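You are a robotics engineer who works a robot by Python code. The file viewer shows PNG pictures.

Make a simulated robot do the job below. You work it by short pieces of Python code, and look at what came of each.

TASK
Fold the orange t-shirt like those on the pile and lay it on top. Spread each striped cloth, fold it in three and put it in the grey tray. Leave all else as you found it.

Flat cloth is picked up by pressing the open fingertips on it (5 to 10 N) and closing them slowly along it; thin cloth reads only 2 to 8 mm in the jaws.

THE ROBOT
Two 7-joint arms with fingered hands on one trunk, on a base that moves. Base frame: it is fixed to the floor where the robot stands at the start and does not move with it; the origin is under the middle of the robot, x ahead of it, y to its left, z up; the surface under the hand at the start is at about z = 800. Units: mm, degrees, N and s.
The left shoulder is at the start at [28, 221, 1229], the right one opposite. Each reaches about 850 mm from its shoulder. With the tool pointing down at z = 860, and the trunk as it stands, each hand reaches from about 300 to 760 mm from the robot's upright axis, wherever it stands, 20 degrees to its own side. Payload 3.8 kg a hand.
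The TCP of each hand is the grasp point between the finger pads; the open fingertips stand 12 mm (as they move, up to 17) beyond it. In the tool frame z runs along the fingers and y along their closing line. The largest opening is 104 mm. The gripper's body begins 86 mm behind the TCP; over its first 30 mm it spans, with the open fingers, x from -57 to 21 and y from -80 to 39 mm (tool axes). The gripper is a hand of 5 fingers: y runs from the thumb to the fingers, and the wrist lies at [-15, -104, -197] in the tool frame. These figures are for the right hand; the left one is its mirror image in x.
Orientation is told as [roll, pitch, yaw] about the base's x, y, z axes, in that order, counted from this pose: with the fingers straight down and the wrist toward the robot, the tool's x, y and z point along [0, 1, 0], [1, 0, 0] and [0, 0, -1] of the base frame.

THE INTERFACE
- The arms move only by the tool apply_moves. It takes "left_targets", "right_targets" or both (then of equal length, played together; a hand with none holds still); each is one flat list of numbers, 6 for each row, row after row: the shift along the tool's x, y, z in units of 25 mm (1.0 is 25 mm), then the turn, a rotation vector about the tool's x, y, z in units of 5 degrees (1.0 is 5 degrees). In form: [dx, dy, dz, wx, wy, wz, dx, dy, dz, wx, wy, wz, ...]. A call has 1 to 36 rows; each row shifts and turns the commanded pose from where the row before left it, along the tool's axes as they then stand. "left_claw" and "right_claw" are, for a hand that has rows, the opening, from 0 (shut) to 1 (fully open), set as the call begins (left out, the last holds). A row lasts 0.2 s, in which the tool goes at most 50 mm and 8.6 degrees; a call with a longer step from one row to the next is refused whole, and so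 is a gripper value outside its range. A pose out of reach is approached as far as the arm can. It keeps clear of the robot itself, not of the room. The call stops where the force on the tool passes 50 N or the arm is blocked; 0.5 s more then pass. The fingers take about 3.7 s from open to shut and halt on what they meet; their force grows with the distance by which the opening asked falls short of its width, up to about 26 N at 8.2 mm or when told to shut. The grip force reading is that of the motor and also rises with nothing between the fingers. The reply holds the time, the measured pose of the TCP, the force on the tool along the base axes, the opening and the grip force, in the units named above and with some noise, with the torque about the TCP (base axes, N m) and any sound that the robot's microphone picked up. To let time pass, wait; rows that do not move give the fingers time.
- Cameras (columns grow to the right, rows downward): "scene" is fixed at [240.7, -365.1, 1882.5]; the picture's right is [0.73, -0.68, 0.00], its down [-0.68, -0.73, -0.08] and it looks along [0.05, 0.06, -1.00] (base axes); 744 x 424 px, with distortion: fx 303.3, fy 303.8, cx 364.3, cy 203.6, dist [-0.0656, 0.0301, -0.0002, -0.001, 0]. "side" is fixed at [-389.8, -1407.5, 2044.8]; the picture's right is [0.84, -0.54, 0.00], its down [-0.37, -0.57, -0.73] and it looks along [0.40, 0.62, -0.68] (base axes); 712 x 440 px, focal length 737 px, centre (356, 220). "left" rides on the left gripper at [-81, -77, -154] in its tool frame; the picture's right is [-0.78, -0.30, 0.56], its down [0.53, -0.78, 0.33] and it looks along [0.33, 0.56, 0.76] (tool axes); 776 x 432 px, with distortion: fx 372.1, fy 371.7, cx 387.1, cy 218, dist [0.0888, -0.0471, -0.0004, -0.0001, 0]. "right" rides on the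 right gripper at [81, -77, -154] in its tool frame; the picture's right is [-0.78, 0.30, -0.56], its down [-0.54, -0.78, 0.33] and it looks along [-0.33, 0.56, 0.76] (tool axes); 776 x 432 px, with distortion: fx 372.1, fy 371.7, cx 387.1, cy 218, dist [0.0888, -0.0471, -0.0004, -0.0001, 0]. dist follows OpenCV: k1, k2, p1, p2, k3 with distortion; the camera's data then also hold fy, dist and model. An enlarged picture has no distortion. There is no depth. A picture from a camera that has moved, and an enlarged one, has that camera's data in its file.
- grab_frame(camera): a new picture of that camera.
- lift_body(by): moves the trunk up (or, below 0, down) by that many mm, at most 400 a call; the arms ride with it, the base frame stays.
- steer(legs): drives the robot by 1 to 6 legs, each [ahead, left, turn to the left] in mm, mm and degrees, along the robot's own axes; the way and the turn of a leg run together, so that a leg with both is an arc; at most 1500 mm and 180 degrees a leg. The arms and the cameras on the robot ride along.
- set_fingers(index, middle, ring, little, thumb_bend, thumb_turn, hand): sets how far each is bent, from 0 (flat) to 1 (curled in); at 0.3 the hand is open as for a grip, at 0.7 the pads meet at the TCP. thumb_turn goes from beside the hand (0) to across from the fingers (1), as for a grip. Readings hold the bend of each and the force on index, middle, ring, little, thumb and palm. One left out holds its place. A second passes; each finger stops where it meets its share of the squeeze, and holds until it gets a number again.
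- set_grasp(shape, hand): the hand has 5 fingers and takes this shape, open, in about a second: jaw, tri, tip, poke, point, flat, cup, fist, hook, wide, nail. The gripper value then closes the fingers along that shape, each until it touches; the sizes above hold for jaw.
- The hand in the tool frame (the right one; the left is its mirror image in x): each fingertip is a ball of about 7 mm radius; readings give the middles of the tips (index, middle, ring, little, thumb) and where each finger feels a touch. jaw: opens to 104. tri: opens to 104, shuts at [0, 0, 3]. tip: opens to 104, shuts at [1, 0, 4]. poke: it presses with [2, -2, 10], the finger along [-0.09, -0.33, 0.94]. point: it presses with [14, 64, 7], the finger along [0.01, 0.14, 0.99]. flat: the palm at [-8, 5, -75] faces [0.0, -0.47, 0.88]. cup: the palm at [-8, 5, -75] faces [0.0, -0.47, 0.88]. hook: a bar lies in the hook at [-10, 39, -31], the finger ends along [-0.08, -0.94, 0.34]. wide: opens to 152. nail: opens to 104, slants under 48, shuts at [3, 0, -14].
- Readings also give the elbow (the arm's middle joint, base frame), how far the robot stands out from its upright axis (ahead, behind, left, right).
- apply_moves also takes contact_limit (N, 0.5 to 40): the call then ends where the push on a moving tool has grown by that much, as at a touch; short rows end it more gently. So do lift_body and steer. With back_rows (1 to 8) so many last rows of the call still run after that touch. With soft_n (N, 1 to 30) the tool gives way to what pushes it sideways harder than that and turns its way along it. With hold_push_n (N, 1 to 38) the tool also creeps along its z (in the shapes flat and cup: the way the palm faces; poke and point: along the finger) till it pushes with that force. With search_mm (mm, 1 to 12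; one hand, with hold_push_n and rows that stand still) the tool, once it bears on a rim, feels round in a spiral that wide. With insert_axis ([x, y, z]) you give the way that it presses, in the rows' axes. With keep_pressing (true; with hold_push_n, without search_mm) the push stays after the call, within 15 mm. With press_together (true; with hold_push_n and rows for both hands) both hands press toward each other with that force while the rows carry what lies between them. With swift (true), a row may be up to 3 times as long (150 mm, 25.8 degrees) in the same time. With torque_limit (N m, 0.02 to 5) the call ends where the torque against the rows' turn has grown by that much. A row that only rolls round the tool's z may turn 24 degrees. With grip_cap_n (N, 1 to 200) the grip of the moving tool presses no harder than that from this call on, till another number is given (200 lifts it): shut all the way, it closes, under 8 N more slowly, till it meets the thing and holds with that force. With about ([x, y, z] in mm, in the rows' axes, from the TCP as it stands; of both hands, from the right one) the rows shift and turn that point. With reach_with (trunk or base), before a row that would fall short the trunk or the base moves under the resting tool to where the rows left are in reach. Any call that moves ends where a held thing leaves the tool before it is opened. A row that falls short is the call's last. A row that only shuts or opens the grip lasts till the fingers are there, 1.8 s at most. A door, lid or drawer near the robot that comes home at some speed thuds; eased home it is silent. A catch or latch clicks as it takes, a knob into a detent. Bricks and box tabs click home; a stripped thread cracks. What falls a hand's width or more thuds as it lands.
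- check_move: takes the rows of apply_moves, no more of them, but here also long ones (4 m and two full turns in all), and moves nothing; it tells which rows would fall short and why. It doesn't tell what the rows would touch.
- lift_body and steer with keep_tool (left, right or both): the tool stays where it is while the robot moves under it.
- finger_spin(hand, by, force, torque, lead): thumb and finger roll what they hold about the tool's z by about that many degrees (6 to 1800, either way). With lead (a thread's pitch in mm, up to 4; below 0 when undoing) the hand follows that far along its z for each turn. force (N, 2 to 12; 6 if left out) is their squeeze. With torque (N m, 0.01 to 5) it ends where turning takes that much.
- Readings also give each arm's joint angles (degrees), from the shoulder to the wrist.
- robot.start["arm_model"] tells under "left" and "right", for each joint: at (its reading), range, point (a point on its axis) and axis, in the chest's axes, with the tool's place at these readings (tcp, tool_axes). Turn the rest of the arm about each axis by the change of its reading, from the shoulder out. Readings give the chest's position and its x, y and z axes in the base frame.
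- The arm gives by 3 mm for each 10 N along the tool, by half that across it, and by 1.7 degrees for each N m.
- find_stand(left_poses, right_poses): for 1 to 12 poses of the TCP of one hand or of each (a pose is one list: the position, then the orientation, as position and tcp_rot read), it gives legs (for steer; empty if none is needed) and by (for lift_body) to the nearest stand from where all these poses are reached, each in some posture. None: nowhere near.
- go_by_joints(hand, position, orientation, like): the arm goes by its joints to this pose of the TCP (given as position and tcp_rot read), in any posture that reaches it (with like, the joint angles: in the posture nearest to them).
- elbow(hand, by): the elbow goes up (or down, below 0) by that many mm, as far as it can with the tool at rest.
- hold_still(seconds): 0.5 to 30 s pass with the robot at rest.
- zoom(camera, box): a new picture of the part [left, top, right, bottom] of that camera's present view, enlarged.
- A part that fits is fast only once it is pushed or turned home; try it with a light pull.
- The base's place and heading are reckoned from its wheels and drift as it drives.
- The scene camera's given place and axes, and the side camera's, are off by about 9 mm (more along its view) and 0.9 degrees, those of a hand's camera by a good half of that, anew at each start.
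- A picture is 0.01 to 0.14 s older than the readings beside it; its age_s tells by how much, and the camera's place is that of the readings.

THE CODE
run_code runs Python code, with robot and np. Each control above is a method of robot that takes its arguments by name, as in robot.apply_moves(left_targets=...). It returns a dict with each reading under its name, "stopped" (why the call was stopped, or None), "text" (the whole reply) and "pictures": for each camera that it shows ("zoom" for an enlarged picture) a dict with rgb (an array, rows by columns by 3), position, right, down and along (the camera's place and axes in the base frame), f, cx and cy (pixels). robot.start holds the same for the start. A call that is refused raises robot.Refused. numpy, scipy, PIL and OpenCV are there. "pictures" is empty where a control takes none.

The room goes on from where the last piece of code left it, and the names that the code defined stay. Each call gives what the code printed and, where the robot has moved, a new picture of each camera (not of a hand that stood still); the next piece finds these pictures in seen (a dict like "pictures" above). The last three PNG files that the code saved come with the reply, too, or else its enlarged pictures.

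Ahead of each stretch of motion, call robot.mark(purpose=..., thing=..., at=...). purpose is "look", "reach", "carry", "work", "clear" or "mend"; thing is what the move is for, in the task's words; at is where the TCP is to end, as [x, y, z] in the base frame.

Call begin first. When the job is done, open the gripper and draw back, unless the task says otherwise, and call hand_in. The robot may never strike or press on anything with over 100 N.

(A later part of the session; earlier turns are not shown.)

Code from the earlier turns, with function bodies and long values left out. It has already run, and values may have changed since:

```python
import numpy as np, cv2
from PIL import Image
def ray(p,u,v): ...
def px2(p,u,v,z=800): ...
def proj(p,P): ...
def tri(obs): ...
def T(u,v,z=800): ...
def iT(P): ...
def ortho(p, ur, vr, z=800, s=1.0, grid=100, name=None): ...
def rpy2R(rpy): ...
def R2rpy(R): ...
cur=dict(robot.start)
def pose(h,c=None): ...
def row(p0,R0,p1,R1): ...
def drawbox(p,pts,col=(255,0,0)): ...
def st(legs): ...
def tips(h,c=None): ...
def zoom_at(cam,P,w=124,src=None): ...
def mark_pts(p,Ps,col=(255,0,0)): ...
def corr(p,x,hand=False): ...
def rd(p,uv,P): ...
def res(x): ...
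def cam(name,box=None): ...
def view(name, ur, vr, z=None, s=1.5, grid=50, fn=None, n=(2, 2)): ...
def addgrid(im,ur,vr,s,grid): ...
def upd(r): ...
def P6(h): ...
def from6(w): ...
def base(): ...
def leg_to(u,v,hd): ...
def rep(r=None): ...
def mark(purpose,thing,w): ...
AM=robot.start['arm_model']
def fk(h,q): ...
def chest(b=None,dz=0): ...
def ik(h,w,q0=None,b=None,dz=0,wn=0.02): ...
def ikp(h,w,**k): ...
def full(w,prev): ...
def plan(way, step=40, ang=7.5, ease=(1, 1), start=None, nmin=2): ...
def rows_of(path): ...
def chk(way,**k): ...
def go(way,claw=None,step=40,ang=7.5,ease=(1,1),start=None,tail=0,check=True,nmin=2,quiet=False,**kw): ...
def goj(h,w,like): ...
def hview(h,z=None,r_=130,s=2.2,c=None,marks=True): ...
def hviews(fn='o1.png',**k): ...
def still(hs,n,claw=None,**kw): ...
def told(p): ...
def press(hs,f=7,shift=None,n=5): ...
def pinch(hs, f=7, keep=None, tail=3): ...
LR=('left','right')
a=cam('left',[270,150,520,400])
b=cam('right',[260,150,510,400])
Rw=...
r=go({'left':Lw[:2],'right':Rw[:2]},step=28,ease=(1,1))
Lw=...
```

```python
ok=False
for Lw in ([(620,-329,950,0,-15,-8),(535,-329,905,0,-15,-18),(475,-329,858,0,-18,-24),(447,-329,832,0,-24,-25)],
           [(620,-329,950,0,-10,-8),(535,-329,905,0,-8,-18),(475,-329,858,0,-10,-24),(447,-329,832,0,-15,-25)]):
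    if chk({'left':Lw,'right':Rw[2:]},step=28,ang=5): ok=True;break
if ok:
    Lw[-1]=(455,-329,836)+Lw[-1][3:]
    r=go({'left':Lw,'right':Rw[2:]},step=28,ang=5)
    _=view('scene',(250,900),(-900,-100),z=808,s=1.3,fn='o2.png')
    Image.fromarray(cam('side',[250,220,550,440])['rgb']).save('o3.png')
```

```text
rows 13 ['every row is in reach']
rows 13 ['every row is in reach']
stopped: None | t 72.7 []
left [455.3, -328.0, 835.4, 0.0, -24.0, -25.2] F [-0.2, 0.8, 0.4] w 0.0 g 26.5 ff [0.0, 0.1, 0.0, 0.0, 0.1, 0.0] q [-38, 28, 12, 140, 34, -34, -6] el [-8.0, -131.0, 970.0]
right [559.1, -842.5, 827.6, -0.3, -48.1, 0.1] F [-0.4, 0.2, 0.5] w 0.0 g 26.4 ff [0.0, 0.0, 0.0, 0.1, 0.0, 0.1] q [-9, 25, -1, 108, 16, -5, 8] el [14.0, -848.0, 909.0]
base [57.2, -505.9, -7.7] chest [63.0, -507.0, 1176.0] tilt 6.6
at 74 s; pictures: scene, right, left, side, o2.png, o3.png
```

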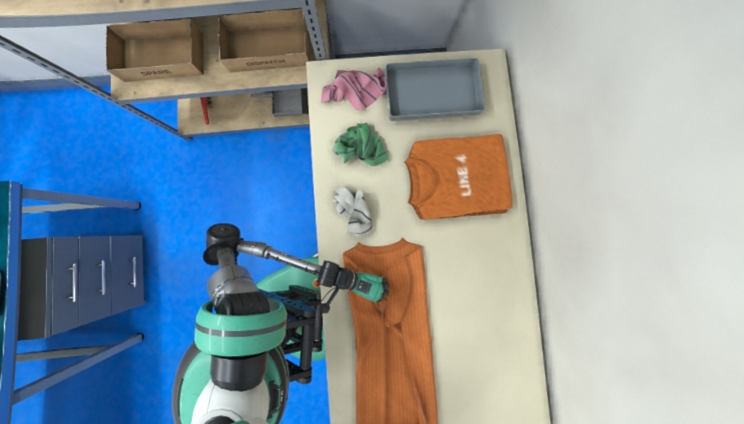

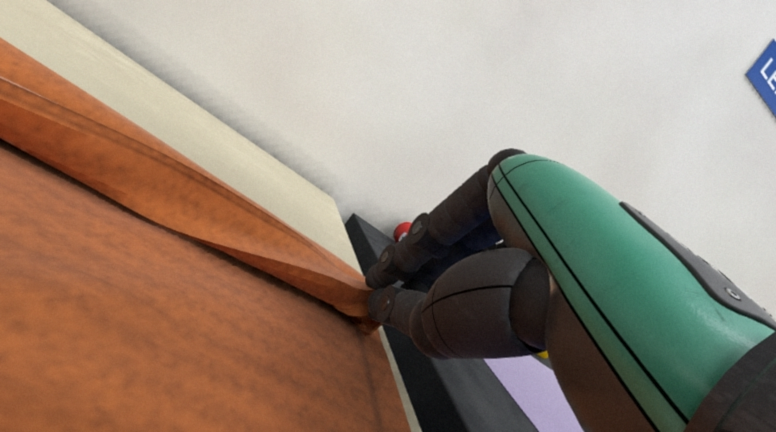

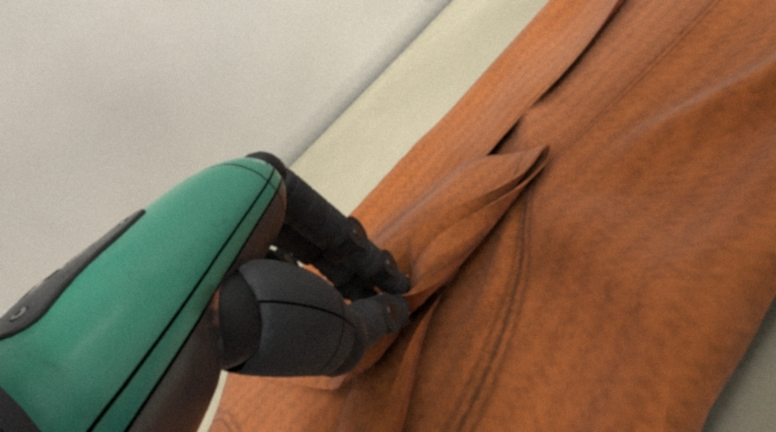

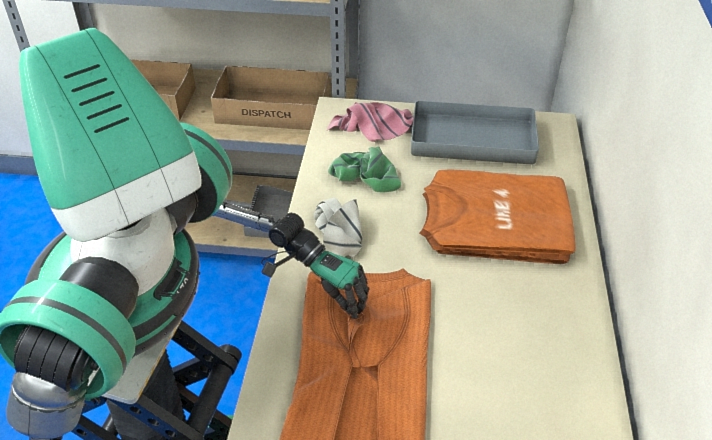

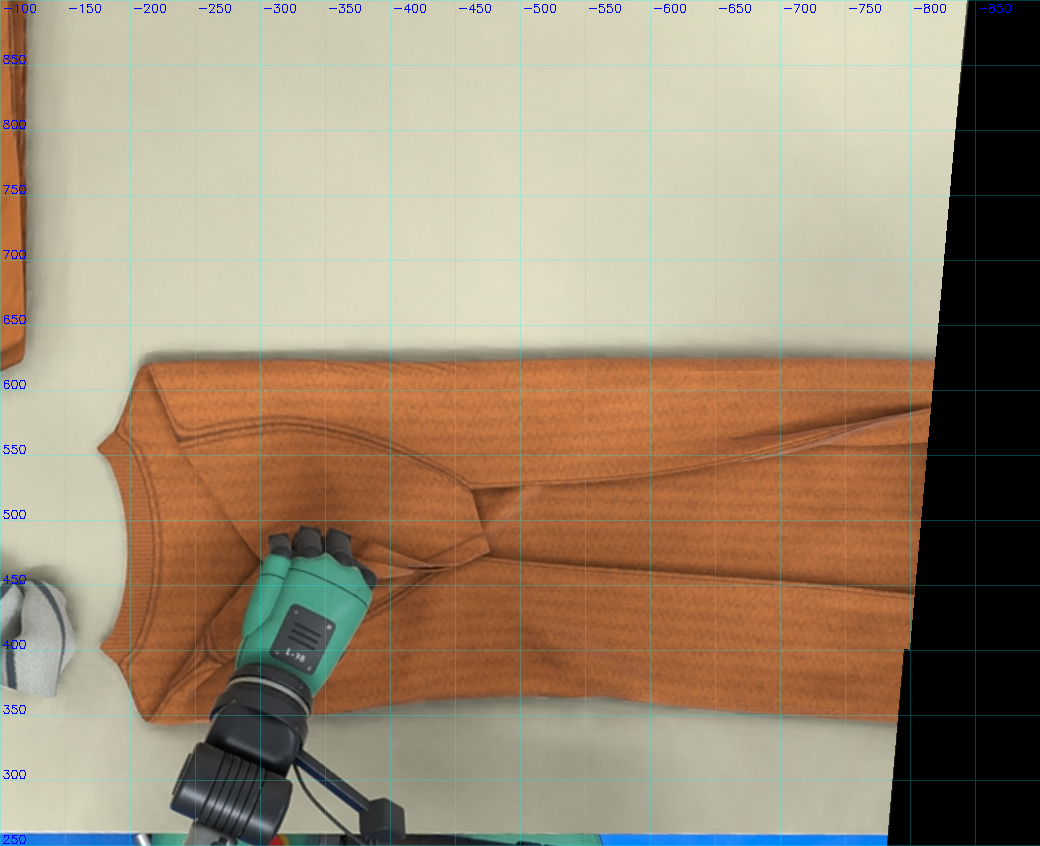

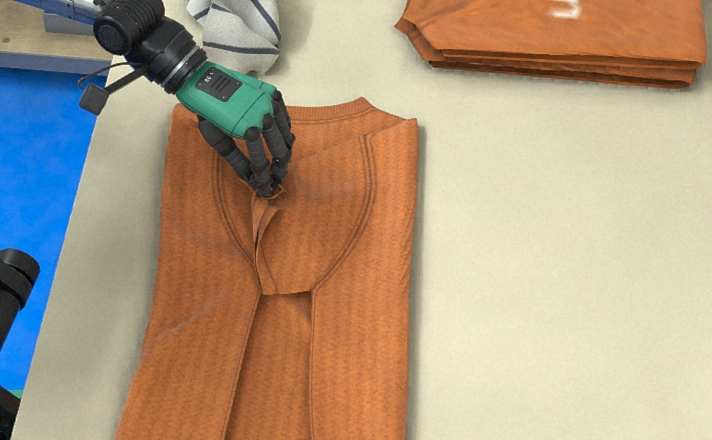

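```python
r=go({'left':[(447,-329,832,0,-25,-25)],'right':[(547,-842,828,0,-52,0)]},step=12,quiet=True)
mark('clear','orange t-shirt',(420,-345,885))
r=still(LR,3,claw={'left':0.28,'right':0.28})
r=go({'left':[(432,-329,845,0,-20,-27),(425,-400,880,0,-5,-45)],'right':[(522,-842,836,0,-48,0),(520,-842,880,0,-25,15)]},claw={'left':0.36,'right':0.36},step=30)
_=view('scene',(250,900),(-900,-100),z=808,s=1.3,fn='o2.png')
Image.fromarray(cam('side',[250,220,550,440])['rgb']).save('o3.png')
a=ortho(cam('right'),(300,750),(-950,-600),z=801,s=1.6,grid=50);b=ortho(cam('left'),(300,750),(-950,-600),z=801,s=1.6,grid=50);Image.fromarray(np.hstack([b,a])).save('o1.png')
```

```text
rows 3 ['every row is in reach']
rows 7 ['left hand would fall short: row 2, 3, 4, 5 (row 2: joint 4 at its end (1 is at the shoulder); short by 7.0 mm and 2.0 degrees; the last pose is in reach with the trunk moved by 50.0 mm; with reach_with the robot looks for a place from which the rows are in reach)']
NOT MOVED
at 80 s; pictures: scene, right, left, side, o2.png, o3.png, o1.png
```

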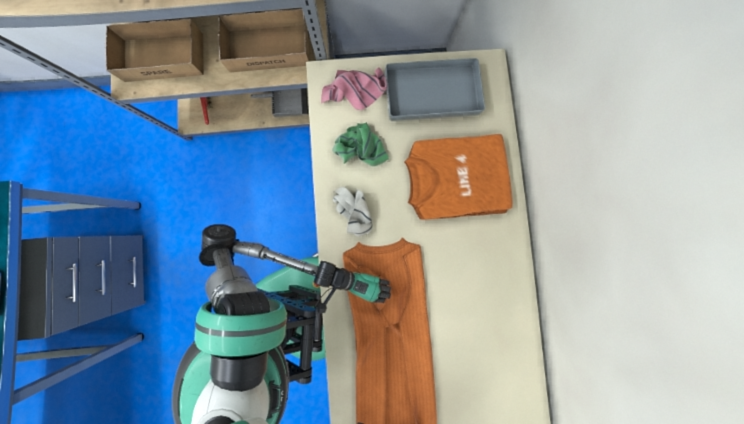

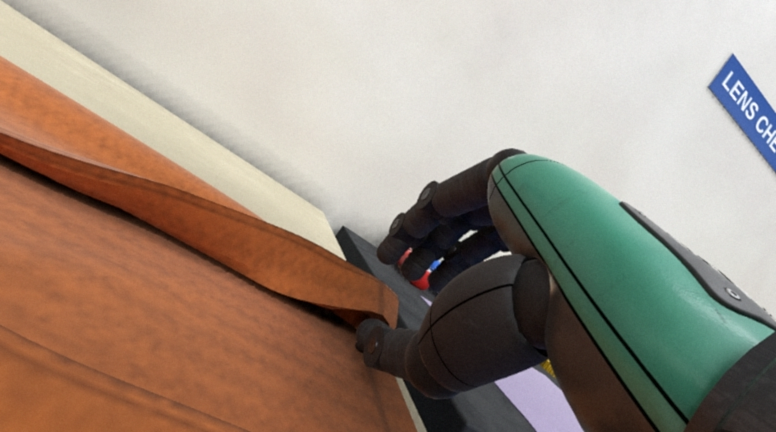

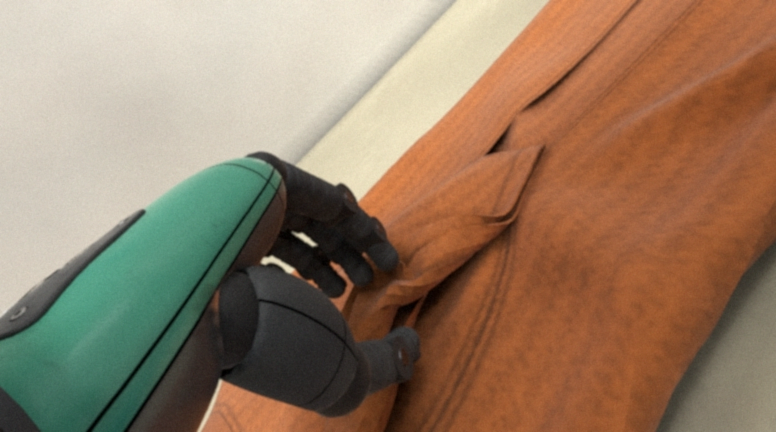

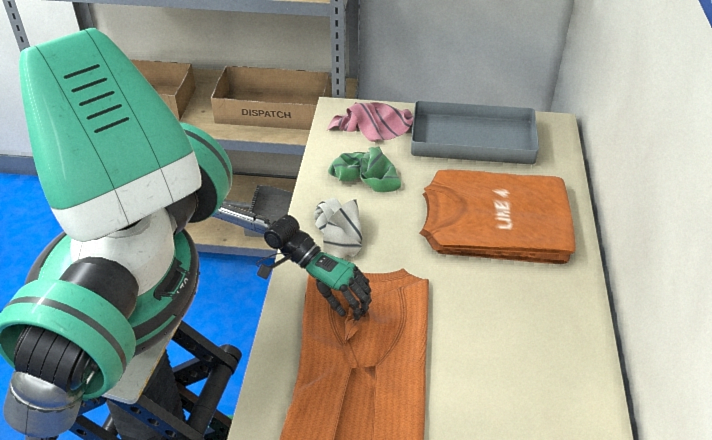

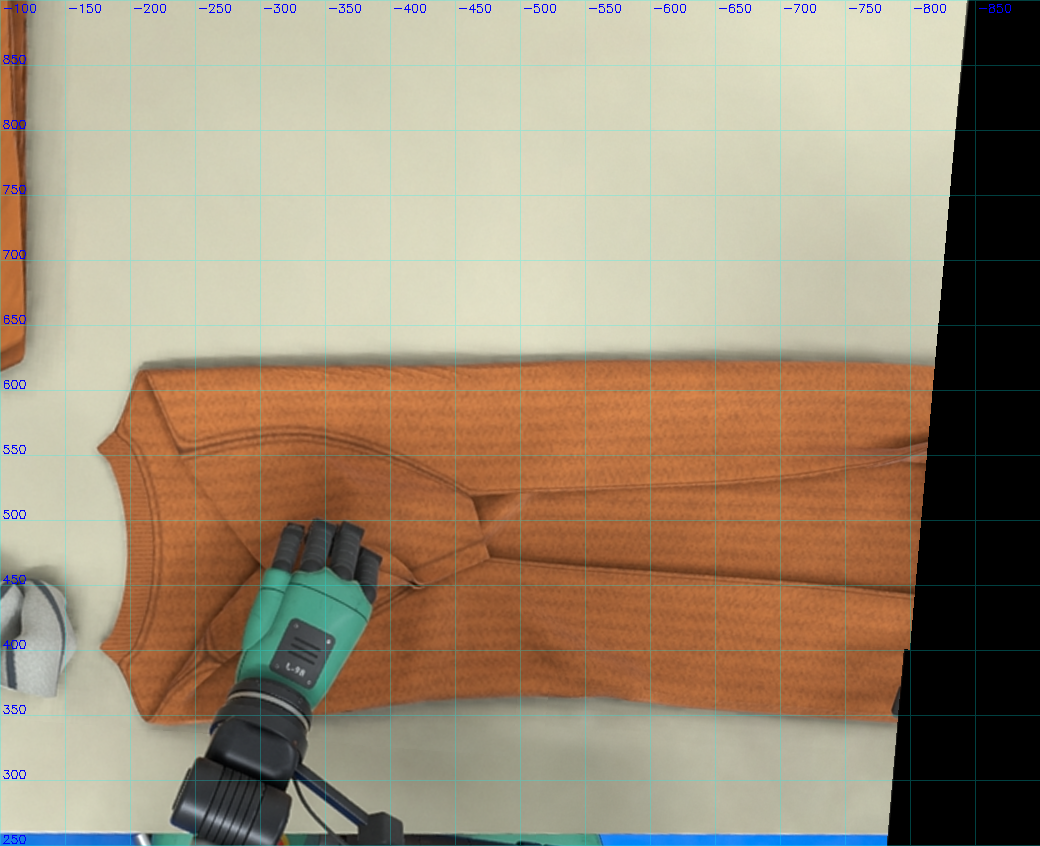

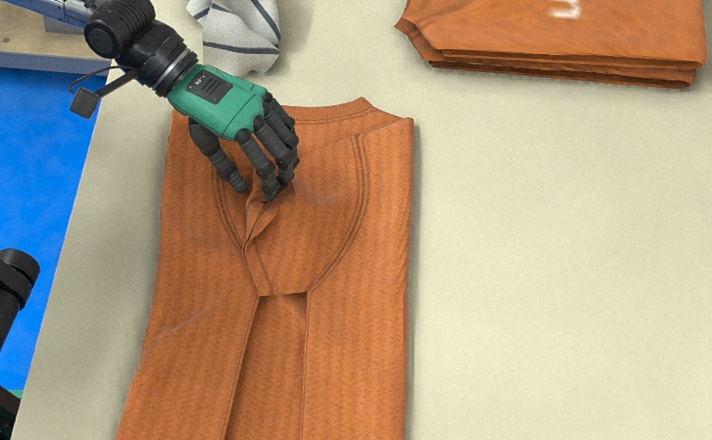

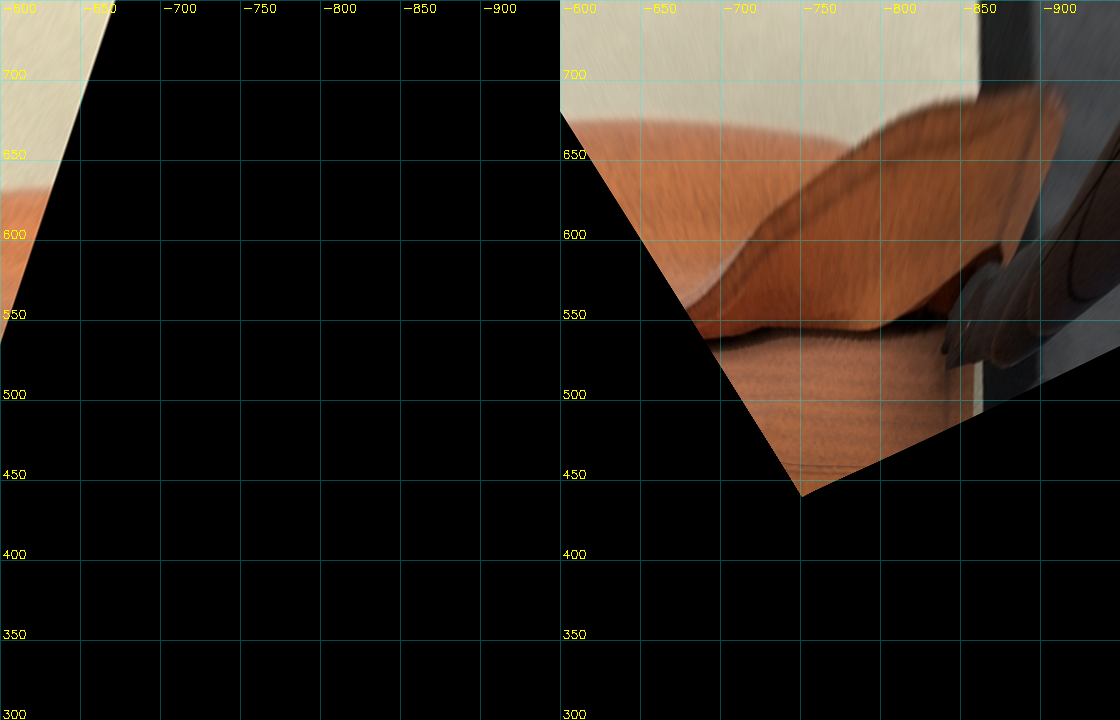

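```python
r=go({'left':[(442,-331,852,0,-12,-30),(440,-400,890,0,0,-50),(400,-640,890,0,0,-75)],'right':[(510,-842,828,0,-38,0),(495,-842,850,0,-25,8),(560,-850,890,0,-5,50)]},claw={'left':0.36,'right':0.3},step=35)
_=view('scene',(250,900),(-900,-100),z=808,s=1.3,fn='o2.png')
Image.fromarray(cam('side',[250,220,550,440])['rgb']).save('o3.png')
a=ortho(cam('right'),(300,750),(-950,-600),z=801,s=1.6,grid=50);b=ortho(cam('left'),(300,750),(-950,-600),z=801,s=1.6,grid=50);Image.fromarray(np.hstack([b,a])).save('o1.png')
```

```text
rows 14 ['every row is in reach']
stopped: None | t 83.8 []
left [400.5, -639.5, 891.4, -0.2, -0.4, -74.9] F [0.1, -0.3, 0.0] w 37.3 g 0.0 ff [0.0, 0.0, 0.1, 0.1, 0.1, 0.0] q [36, 15, -50, 120, 38, -86, 0] el [293.0, -261.0, 929.0]
right [559.6, -849.3, 890.2, -0.3, -5.0, 49.9] F [-0.1, 0.0, 0.4] w 29.7 g 0.0 ff [0.0, 0.0, 0.0, 0.0, 0.1, 0.0] q [40, 52, -25, 90, 87, -70, -45] el [167.0, -969.0, 1027.0]
base [57.1, -506.0, -7.7] chest [63.0, -507.0, 1176.0] tilt 6.6
at 84 s; pictures: scene, right, left, side, o2.png, o3.png, o1.png
```

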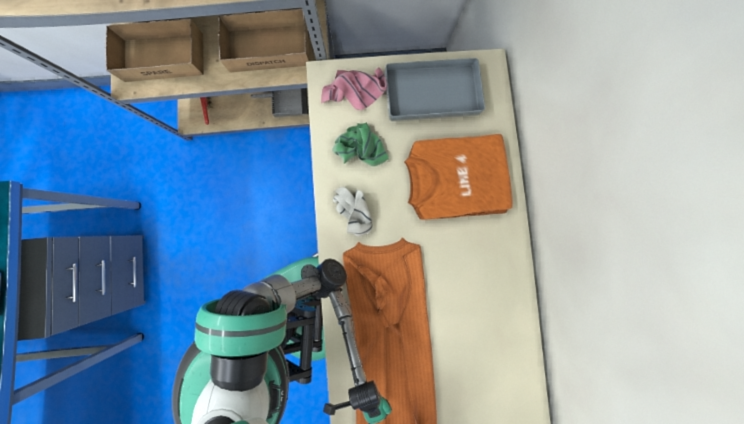

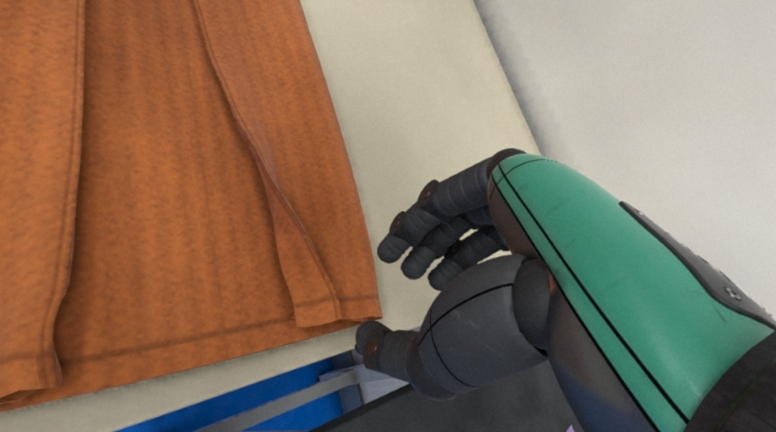

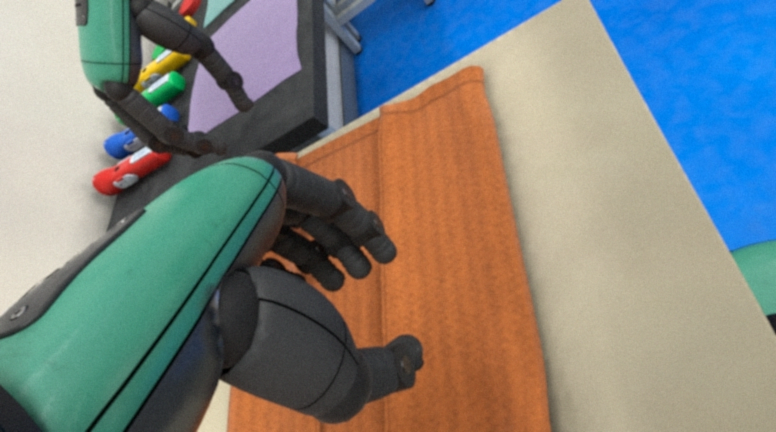

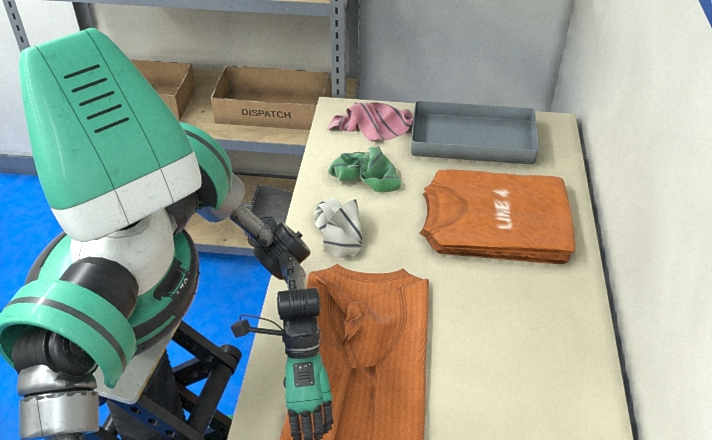

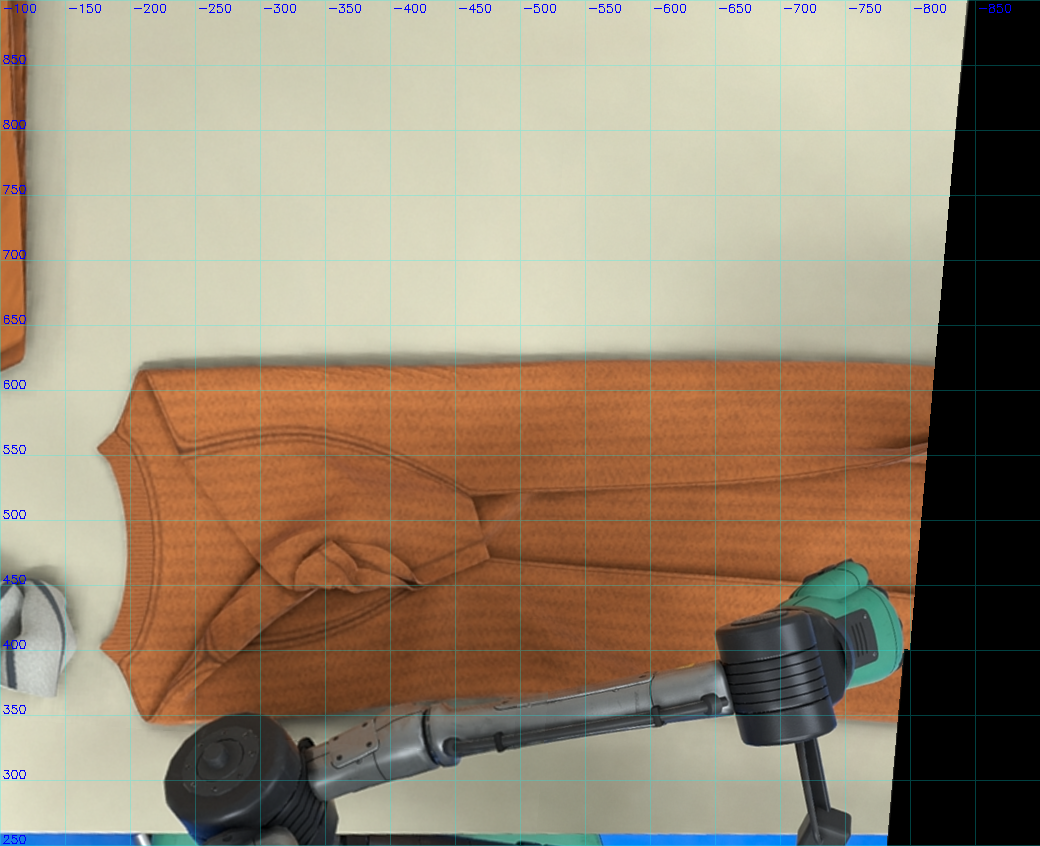

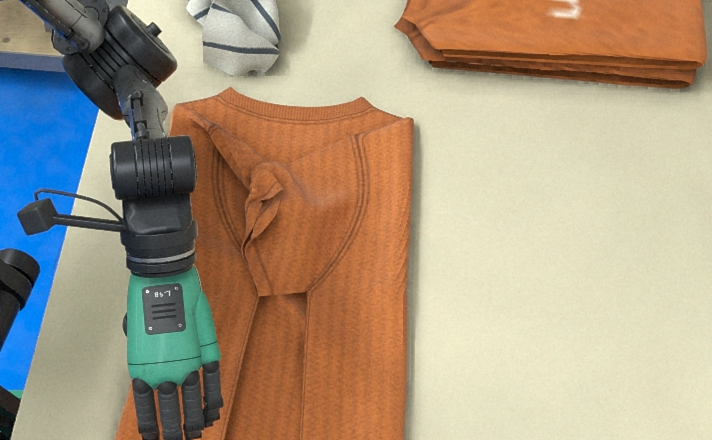

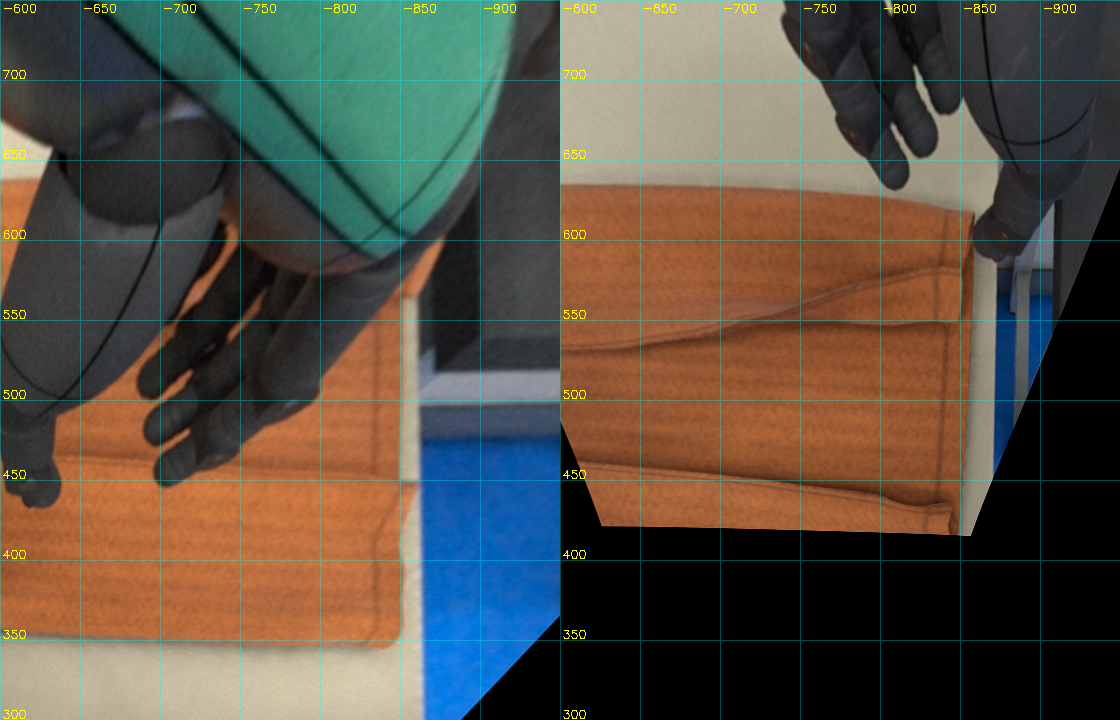

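```python
mark('reach','orange t-shirt',(368,-815,812))
r=go({'left':[(372,-790,860,0,0,-88),(368,-814,826,0,0,-90)],'right':[(585,-830,865,0,0,82),(590,-822,826,0,0,90)]},claw={'left':0.4,'right':0.4},step=35)
hviews(z=802,r_=100,s=3.0)
```

```text
rows 8 ['every row is in reach']
stopped: None | t 85.9 []
left [369.5, -813.9, 825.5, 0.1, 0.3, -89.9] F [0.3, 0.0, -0.3] w 41.6 g 0.0 ff [0.0, 0.0, 0.1, 0.0, 0.0, 0.1] q [57, -7, -76, 81, 49, -62, -3] el [345.0, -385.0, 992.0]
right [589.9, -822.0, 825.8, 0.3, -0.1, 90.0] F [0.1, 0.4, 0.1] w 38.6 g 0.1 ff [0.0, 0.0, 0.1, 0.0, 0.0, 0.1] q [61, 31, -40, 50, 86, -92, -91] el [278.0, -893.0, 1037.0]
base [57.2, -505.9, -7.7] chest [63.0, -507.0, 1175.0] tilt 6.7
at 86 s; pictures: scene, right, left, side, o1.png
```

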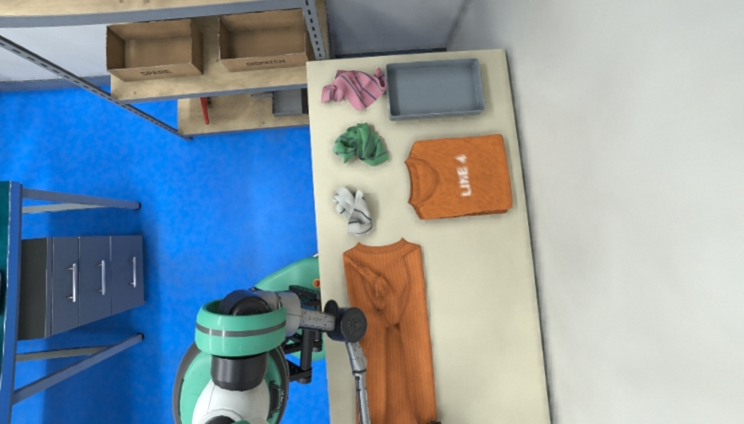

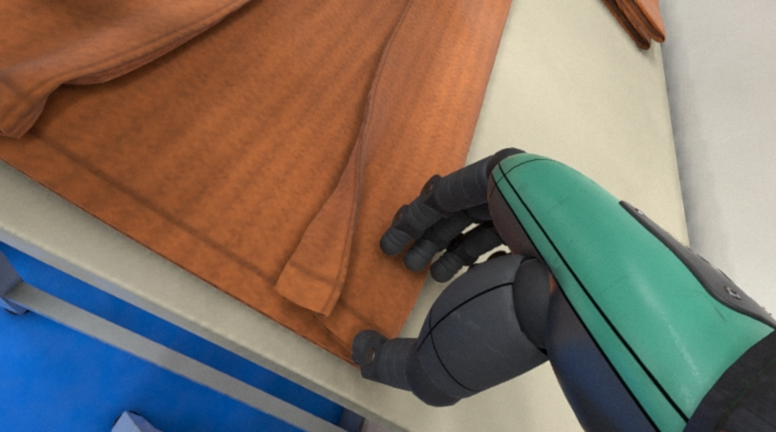

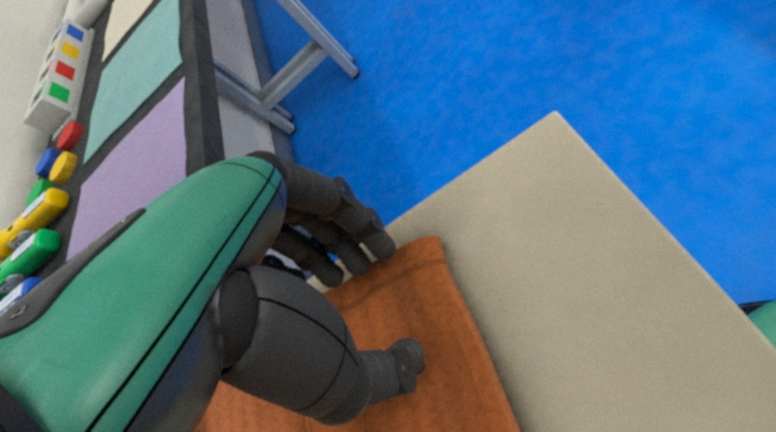

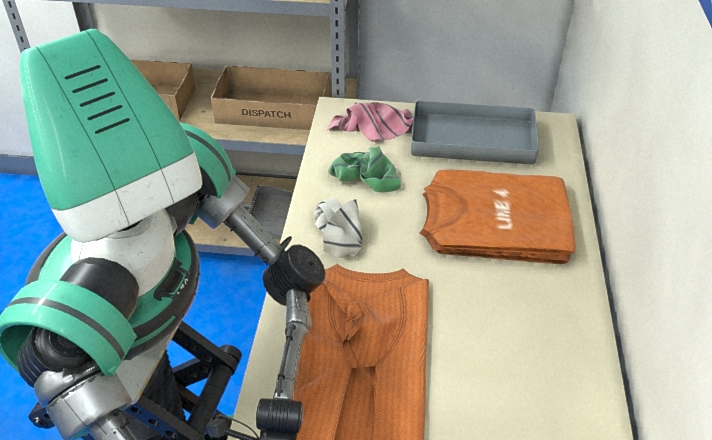

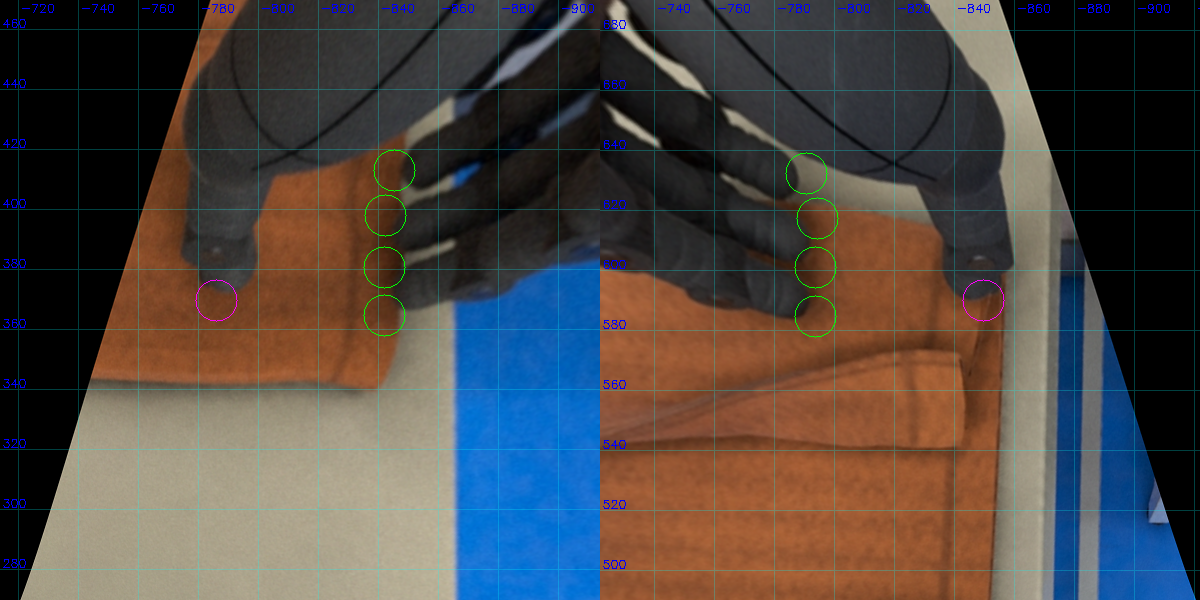

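```python
r=go({'left':[(369,-809,812,0,0,-90)],'right':[(592,-818,812,0,0,90)]},step=15,quiet=True)
r=press(LR,f=8);rep(r)
r=pinch(LR,f=8,keep={'left':'thumb','right':'fingers'});rep(r)
a=cam('left',[270,150,520,400]);b=cam('right',[260,150,510,400])
Image.fromarray(np.vstack([a['rgb'],b['rgb']])).save('o1.png')
```

```text
rows 3 ['every row is in reach']
stopped: None | t 88.6 []
left [368.2, -809.2, 812.6, 0.2, -0.8, -90.0] F [0.2, -1.5, 6.6] w 43.6 g 0.1 ff [0.0, 0.1, 0.0, 0.0, 0.0, 0.0] q [60, -4, -81, 82, 52, -57, -1] el [355.0, -374.0, 1001.0]
right [592.5, -817.5, 811.1, -0.4, -0.3, 89.9] F [-1.0, -0.6, 8.4] w 42.2 g 0.1 ff [0.0, 0.0, 0.0, 0.1, 0.0, 0.0] q [60, 30, -40, 48, 85, -90, -93] el [281.0, -887.0, 1034.0]
base [57.1, -506.0, -7.7] chest [62.0, -506.0, 1175.0] tilt 6.6
stopped: None | t 91.3 []
left [368.8, -787.5, 813.3, 0.3, -0.6, -90.0] F [1.2, -0.8, 8.3] w 0.0 g 26.7 ff [0.1, 0.0, 0.0, 0.0, 0.1, 0.0] q [59, 0, -81, 87, 52, -58, 0] el [359.0, -353.0, 997.0]
right [592.9, -797.0, 811.4, -0.4, 0.0, 89.8] F [0.0, -0.9, 7.8] w 0.0 g 26.4 ff [0.0, 0.0, 0.0, 0.0, 0.1, 0.0] q [59, 29, -40, 52, 84, -89, -90] el [279.0, -884.0, 1028.0]
base [57.2, -505.9, -7.7] chest [61.0, -506.0, 1175.0] tilt 6.6
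at 91 s; pictures: scene, right, left, side, o1.png
```

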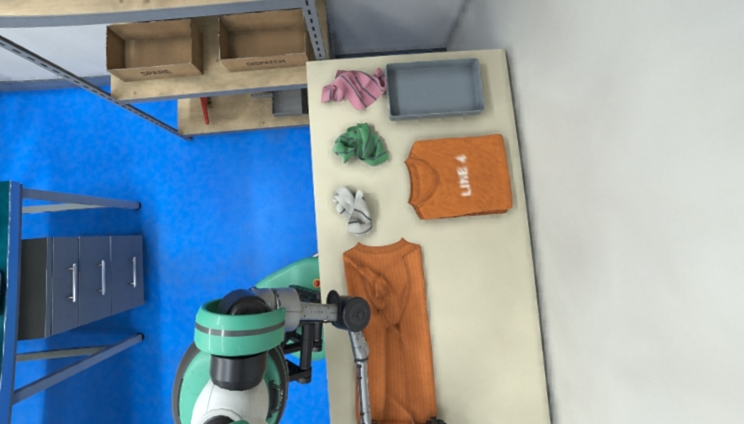

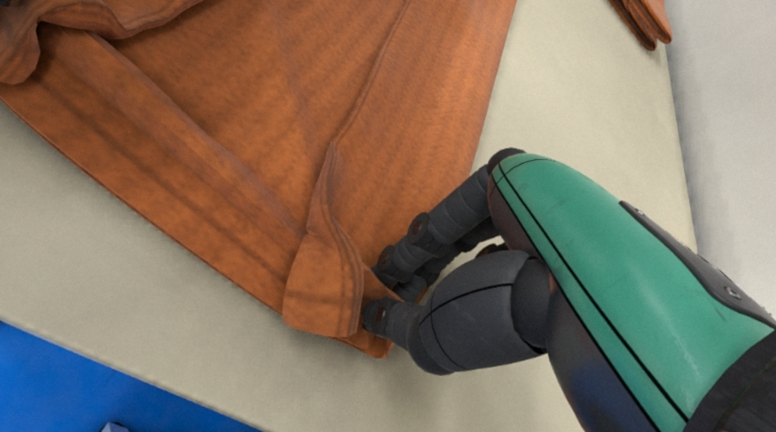

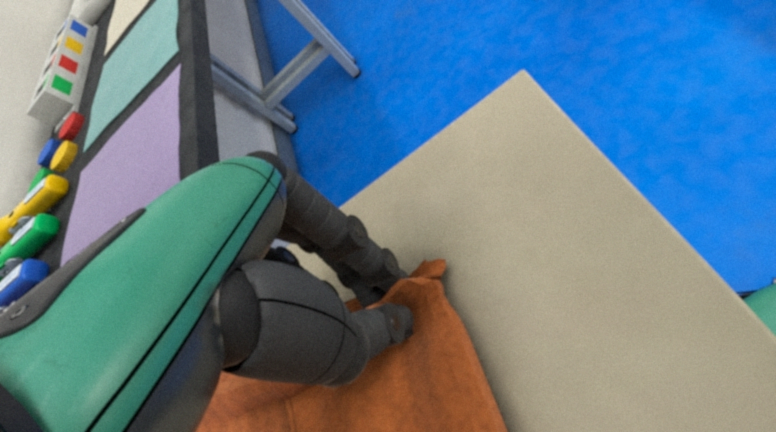

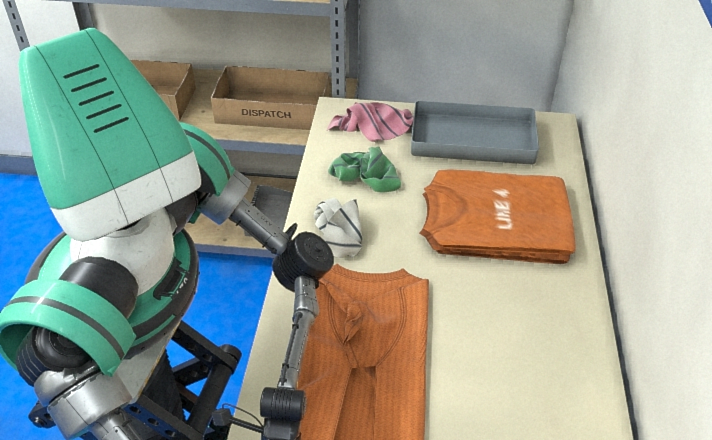

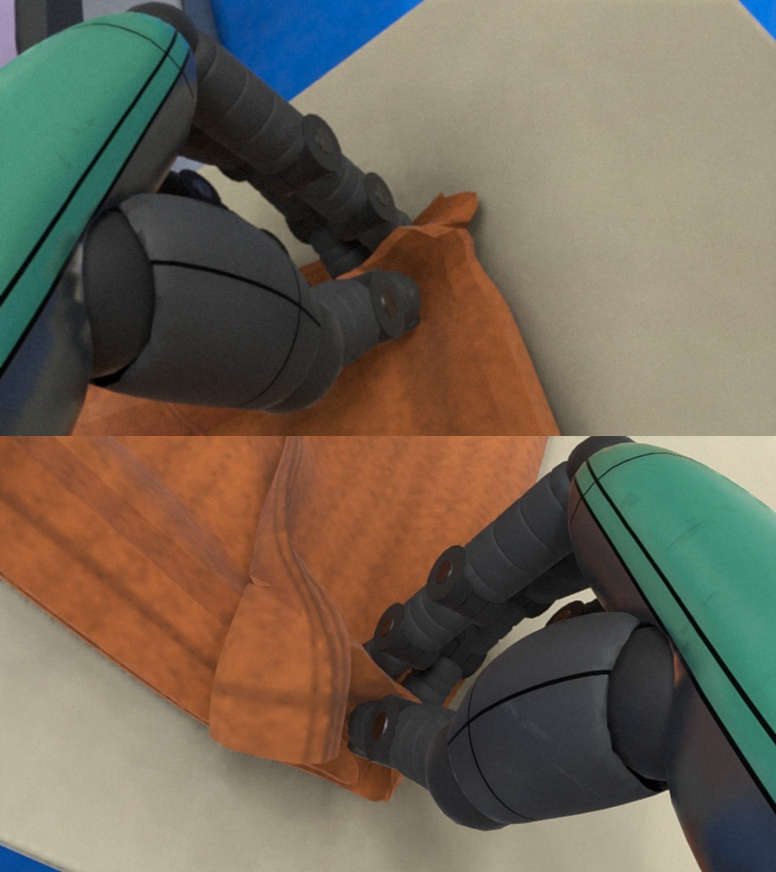

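```python
def margin(h,q):
    rg=np.array(AM[h]['range']);m=np.minimum(q-rg[:,0],rg[:,1]-q);m[3]=min(m[3],q[3]-20);return m.min()
def score(b,tasks,dz=0,verbose=False):
    ms=[]
    for h,w in tasks:
        q,e,el=ik(h,w,b=b,dz=dz);ms.append(margin(h,q)-e*2)
        if verbose: print(h,w,round(e),q.round().astype(int).tolist(),el.round().tolist())
    return np.round(ms)
tasks=[('left',(369,-520,1030,0,-15,-90)),('right',(592,-520,1030,0,0,90)),('left',(369,-270,830,0,-35,-90)),('right',(592,-270,830,0,25,90)),
       ('left',(372,-215,815,0,0,90)),('right',(590,-215,815,0,0,90)),('left',(372,-330,1130,0,-30,90)),('right',(590,-330,1130,0,-30,90))]
for b_ in [(57,-306,-8),(40,-400,20),(25,-430,30),(25,-360,30),(10,-450,45),(10,-520,45),(10,-380,45)]:
    print(b_,score(b_,tasks))
```

```text
(57, -306, -8) [  24.   12.   21.    7.  -14.   11. -245.   25.]
(40, -400, 20) [  17.   19.   29.   20.    1.   29. -204.   32.]
(25, -430, 30) [  13.   22.   23.   20.    2.   37. -199.   34.]
(25, -360, 30) [   6.   16.   27.   19.   -2.   37. -100.   32.]
(10, -450, 45) [  4.  11.  17.  21.   2.  42. -79.  33.]
(10, -520, 45) [  10.   17.   10.   22.    6.   44. -160.   38.]
(10, -380, 45) [ -12.    8.   17.   22.   -7.   42. -148.   25.]
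at 91 s; pictures: none, as the robot has not moved
```

```python
def pair(c,z,psi,half=109,pit=0,dl=0,dr=0):
    # psi: direction that the shirt's collar end first had (90) turning to 0
    n=np.array([-np.sin(np.radians(psi)),np.cos(np.radians(psi))]);c=np.array(c,float)
    return (*(c+half*n),z,0,pit,psi+dl),(*(c-half*n),z,0,pit,psi+dr)
tasks=[('left',(369,-520,1030,0,-15,-90)),('right',(592,-520,1030,0,0,90)),('left',(369,-270,830,0,-35,-90)),('right',(592,-270,830,0,25,90))]
for c_,zz,psi,pit in [((481,-215),815,90,0),((500,-220),950,88,-5),((530,-200),1060,75,-15),((560,-170),1150,50,-30),((560,-140),1200,30,-45)]:
    a,b=pair(c_,zz,psi,pit=pit,dl=-30);tasks+=[('left',a),('right',b)]
for b_ in [(40,-400,20),(25,-430,30),(25,-480,30),(10,-480,40)]:
    print(b_,score(b_,tasks))
score((25,-450,30),tasks,verbose=True)
```

```text
(40, -400, 20) [17. 19. 29. 20. 12. 29.  1. 30.  2. 33. 12. 38. 18. 28.]
(25, -430, 30) [13. 22. 23. 20. 13. 37.  3. 31.  2. 33. 21. 38. 33. 26.]
(25, -480, 30) [18. 22. 19. 24. 15. 30.  2. 33.  1. 35. 26. 39. 39. 31.]
(10, -480, 40) [10. 18. 16. 21. 16. 42.  1. 33.  6. 34. 28. 38. 35. 28.]
left (369, -520, 1030, 0, -15, -90) 0 [59, -8, -55, 98, 80, -84, -31] [190.0, -175.0, 1011.0]
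right (592, -520, 1030, 0, 0, 90) 0 [34, 64, -1, 102, 96, -93, -39] [379.0, -802.0, 1069.0]
left (369, -270, 830, 0, -35, -90) 0 [36, 16, -34, 77, 101, -93, -87] [56.0, -99.0, 934.0]
right (592, -270, 830, 0, 25, 90) 0 [56, 10, -30, 62, 37, -94, -37] [396.0, -529.0, 1002.0]
left (np.float64(372.0), np.float64(-215.0), 815, 0, 0, 60) 0 [11, -4, -40, 113, -36, -101, 57] [8.0, -248.0, 883.0]
right (np.float64(590.0), np.float64(-215.0), 815, 0, 0, 90) 0 [47, 11, -24, 68, 49, -74, -43] [377.0, -554.0, 970.0]
left (np.float64(391.0663998549186), np.float64(-216.1959548594274), 950, 0, -5, 58) 0 [89, 22, -90, 118, 46, -112, 116] [152.0, -25.0, 1136.0]
right (np.float64(608.9336001450814), np.float64(-223.8040451405726), 950, 0, -5, 88) 0 [56, 16, -22, 76, 56, -83, -34] [411.0, -564.0, 1007.0]
left (np.float64(424.71408493449155), np.float64(-171.78872408382523), 1060, 0, -15, 45) 0 [85, 27, -70, 120, 33, -113, 86] [130.0, -8.0, 1126.0]
right (np.float64(635.2859150655084), np.float64(-228.21127591617477), 1060, 0, -15, 75) 0 [61, 20, -19, 84, 55, -81, -19] [428.0, -574.0, 1031.0]
left (np.float64(476.5011557000314), np.float64(-99.9361505441672), 1150, 0, -30, 20) 0 [55, 14, -25, 119, 12, -92, 25] [122.0, -70.0, 999.0]
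right (np.float64(643.4988442999686), np.float64(-240.06384945583278), 1150, 0, -30, 50) 0 [58, 20, -17, 103, 32, -77, 9] [423.0, -581.0, 1021.0]
left (np.float64(505.5), np.float64(-45.603230987496175), 1200, 0, -45, 0) 0 [54, 24, -14, 109, 43, -63, 4] [85.0, -31.0, 1010.0]
right (np.float64(614.5), np.float64(-234.39676901250382), 1200, 0, -45, 30) 0 [54, 11, -23, 115, -4, -79, 26] [398.0, -542.0, 998.0]
at 91 s; pictures: none, as the robot has not moved
```

```python
mark('work','orange t-shirt',(369,-270,830))
r=go({'left':[(369,-760,875,0,0,-90),(369,-670,985,0,-5,-90),(369,-530,1030,0,-15,-90)],'right':[(593,-769,875,0,-8,90),(593,-676,985,0,-10,90),(593,-534,1030,0,0,90)]},step=32)
Image.fromarray(cam('side',[250,200,550,440])['rgb']).save('o3.png')
```

```text
rows 14 ['every row is in reach']
stopped: None | t 94.7 []
left [370.8, -531.0, 1027.8, -0.1, -14.2, -90.0] F [0.3, -0.8, -0.4] w 0.0 g 25.8 ff [0.0, 0.0, 0.0, 0.0, 0.0, 0.0] q [53, 53, -41, 140, 89, -65, -9] el [311.0, -92.0, 1054.0]
right [592.3, -533.1, 1025.6, -0.1, 0.1, 90.1] F [-0.3, -0.2, -0.4] w 0.0 g 26.1 ff [0.0, 0.0, 0.0, 0.0, 0.0, 0.0] q [76, 9, -45, 69, 82, -94, -47] el [349.0, -791.0, 1089.0]
base [57.1, -506.0, -7.8] chest [63.0, -507.0, 1175.0] tilt 6.7
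at 95 s; pictures: scene, right, left, side, o3.png
```

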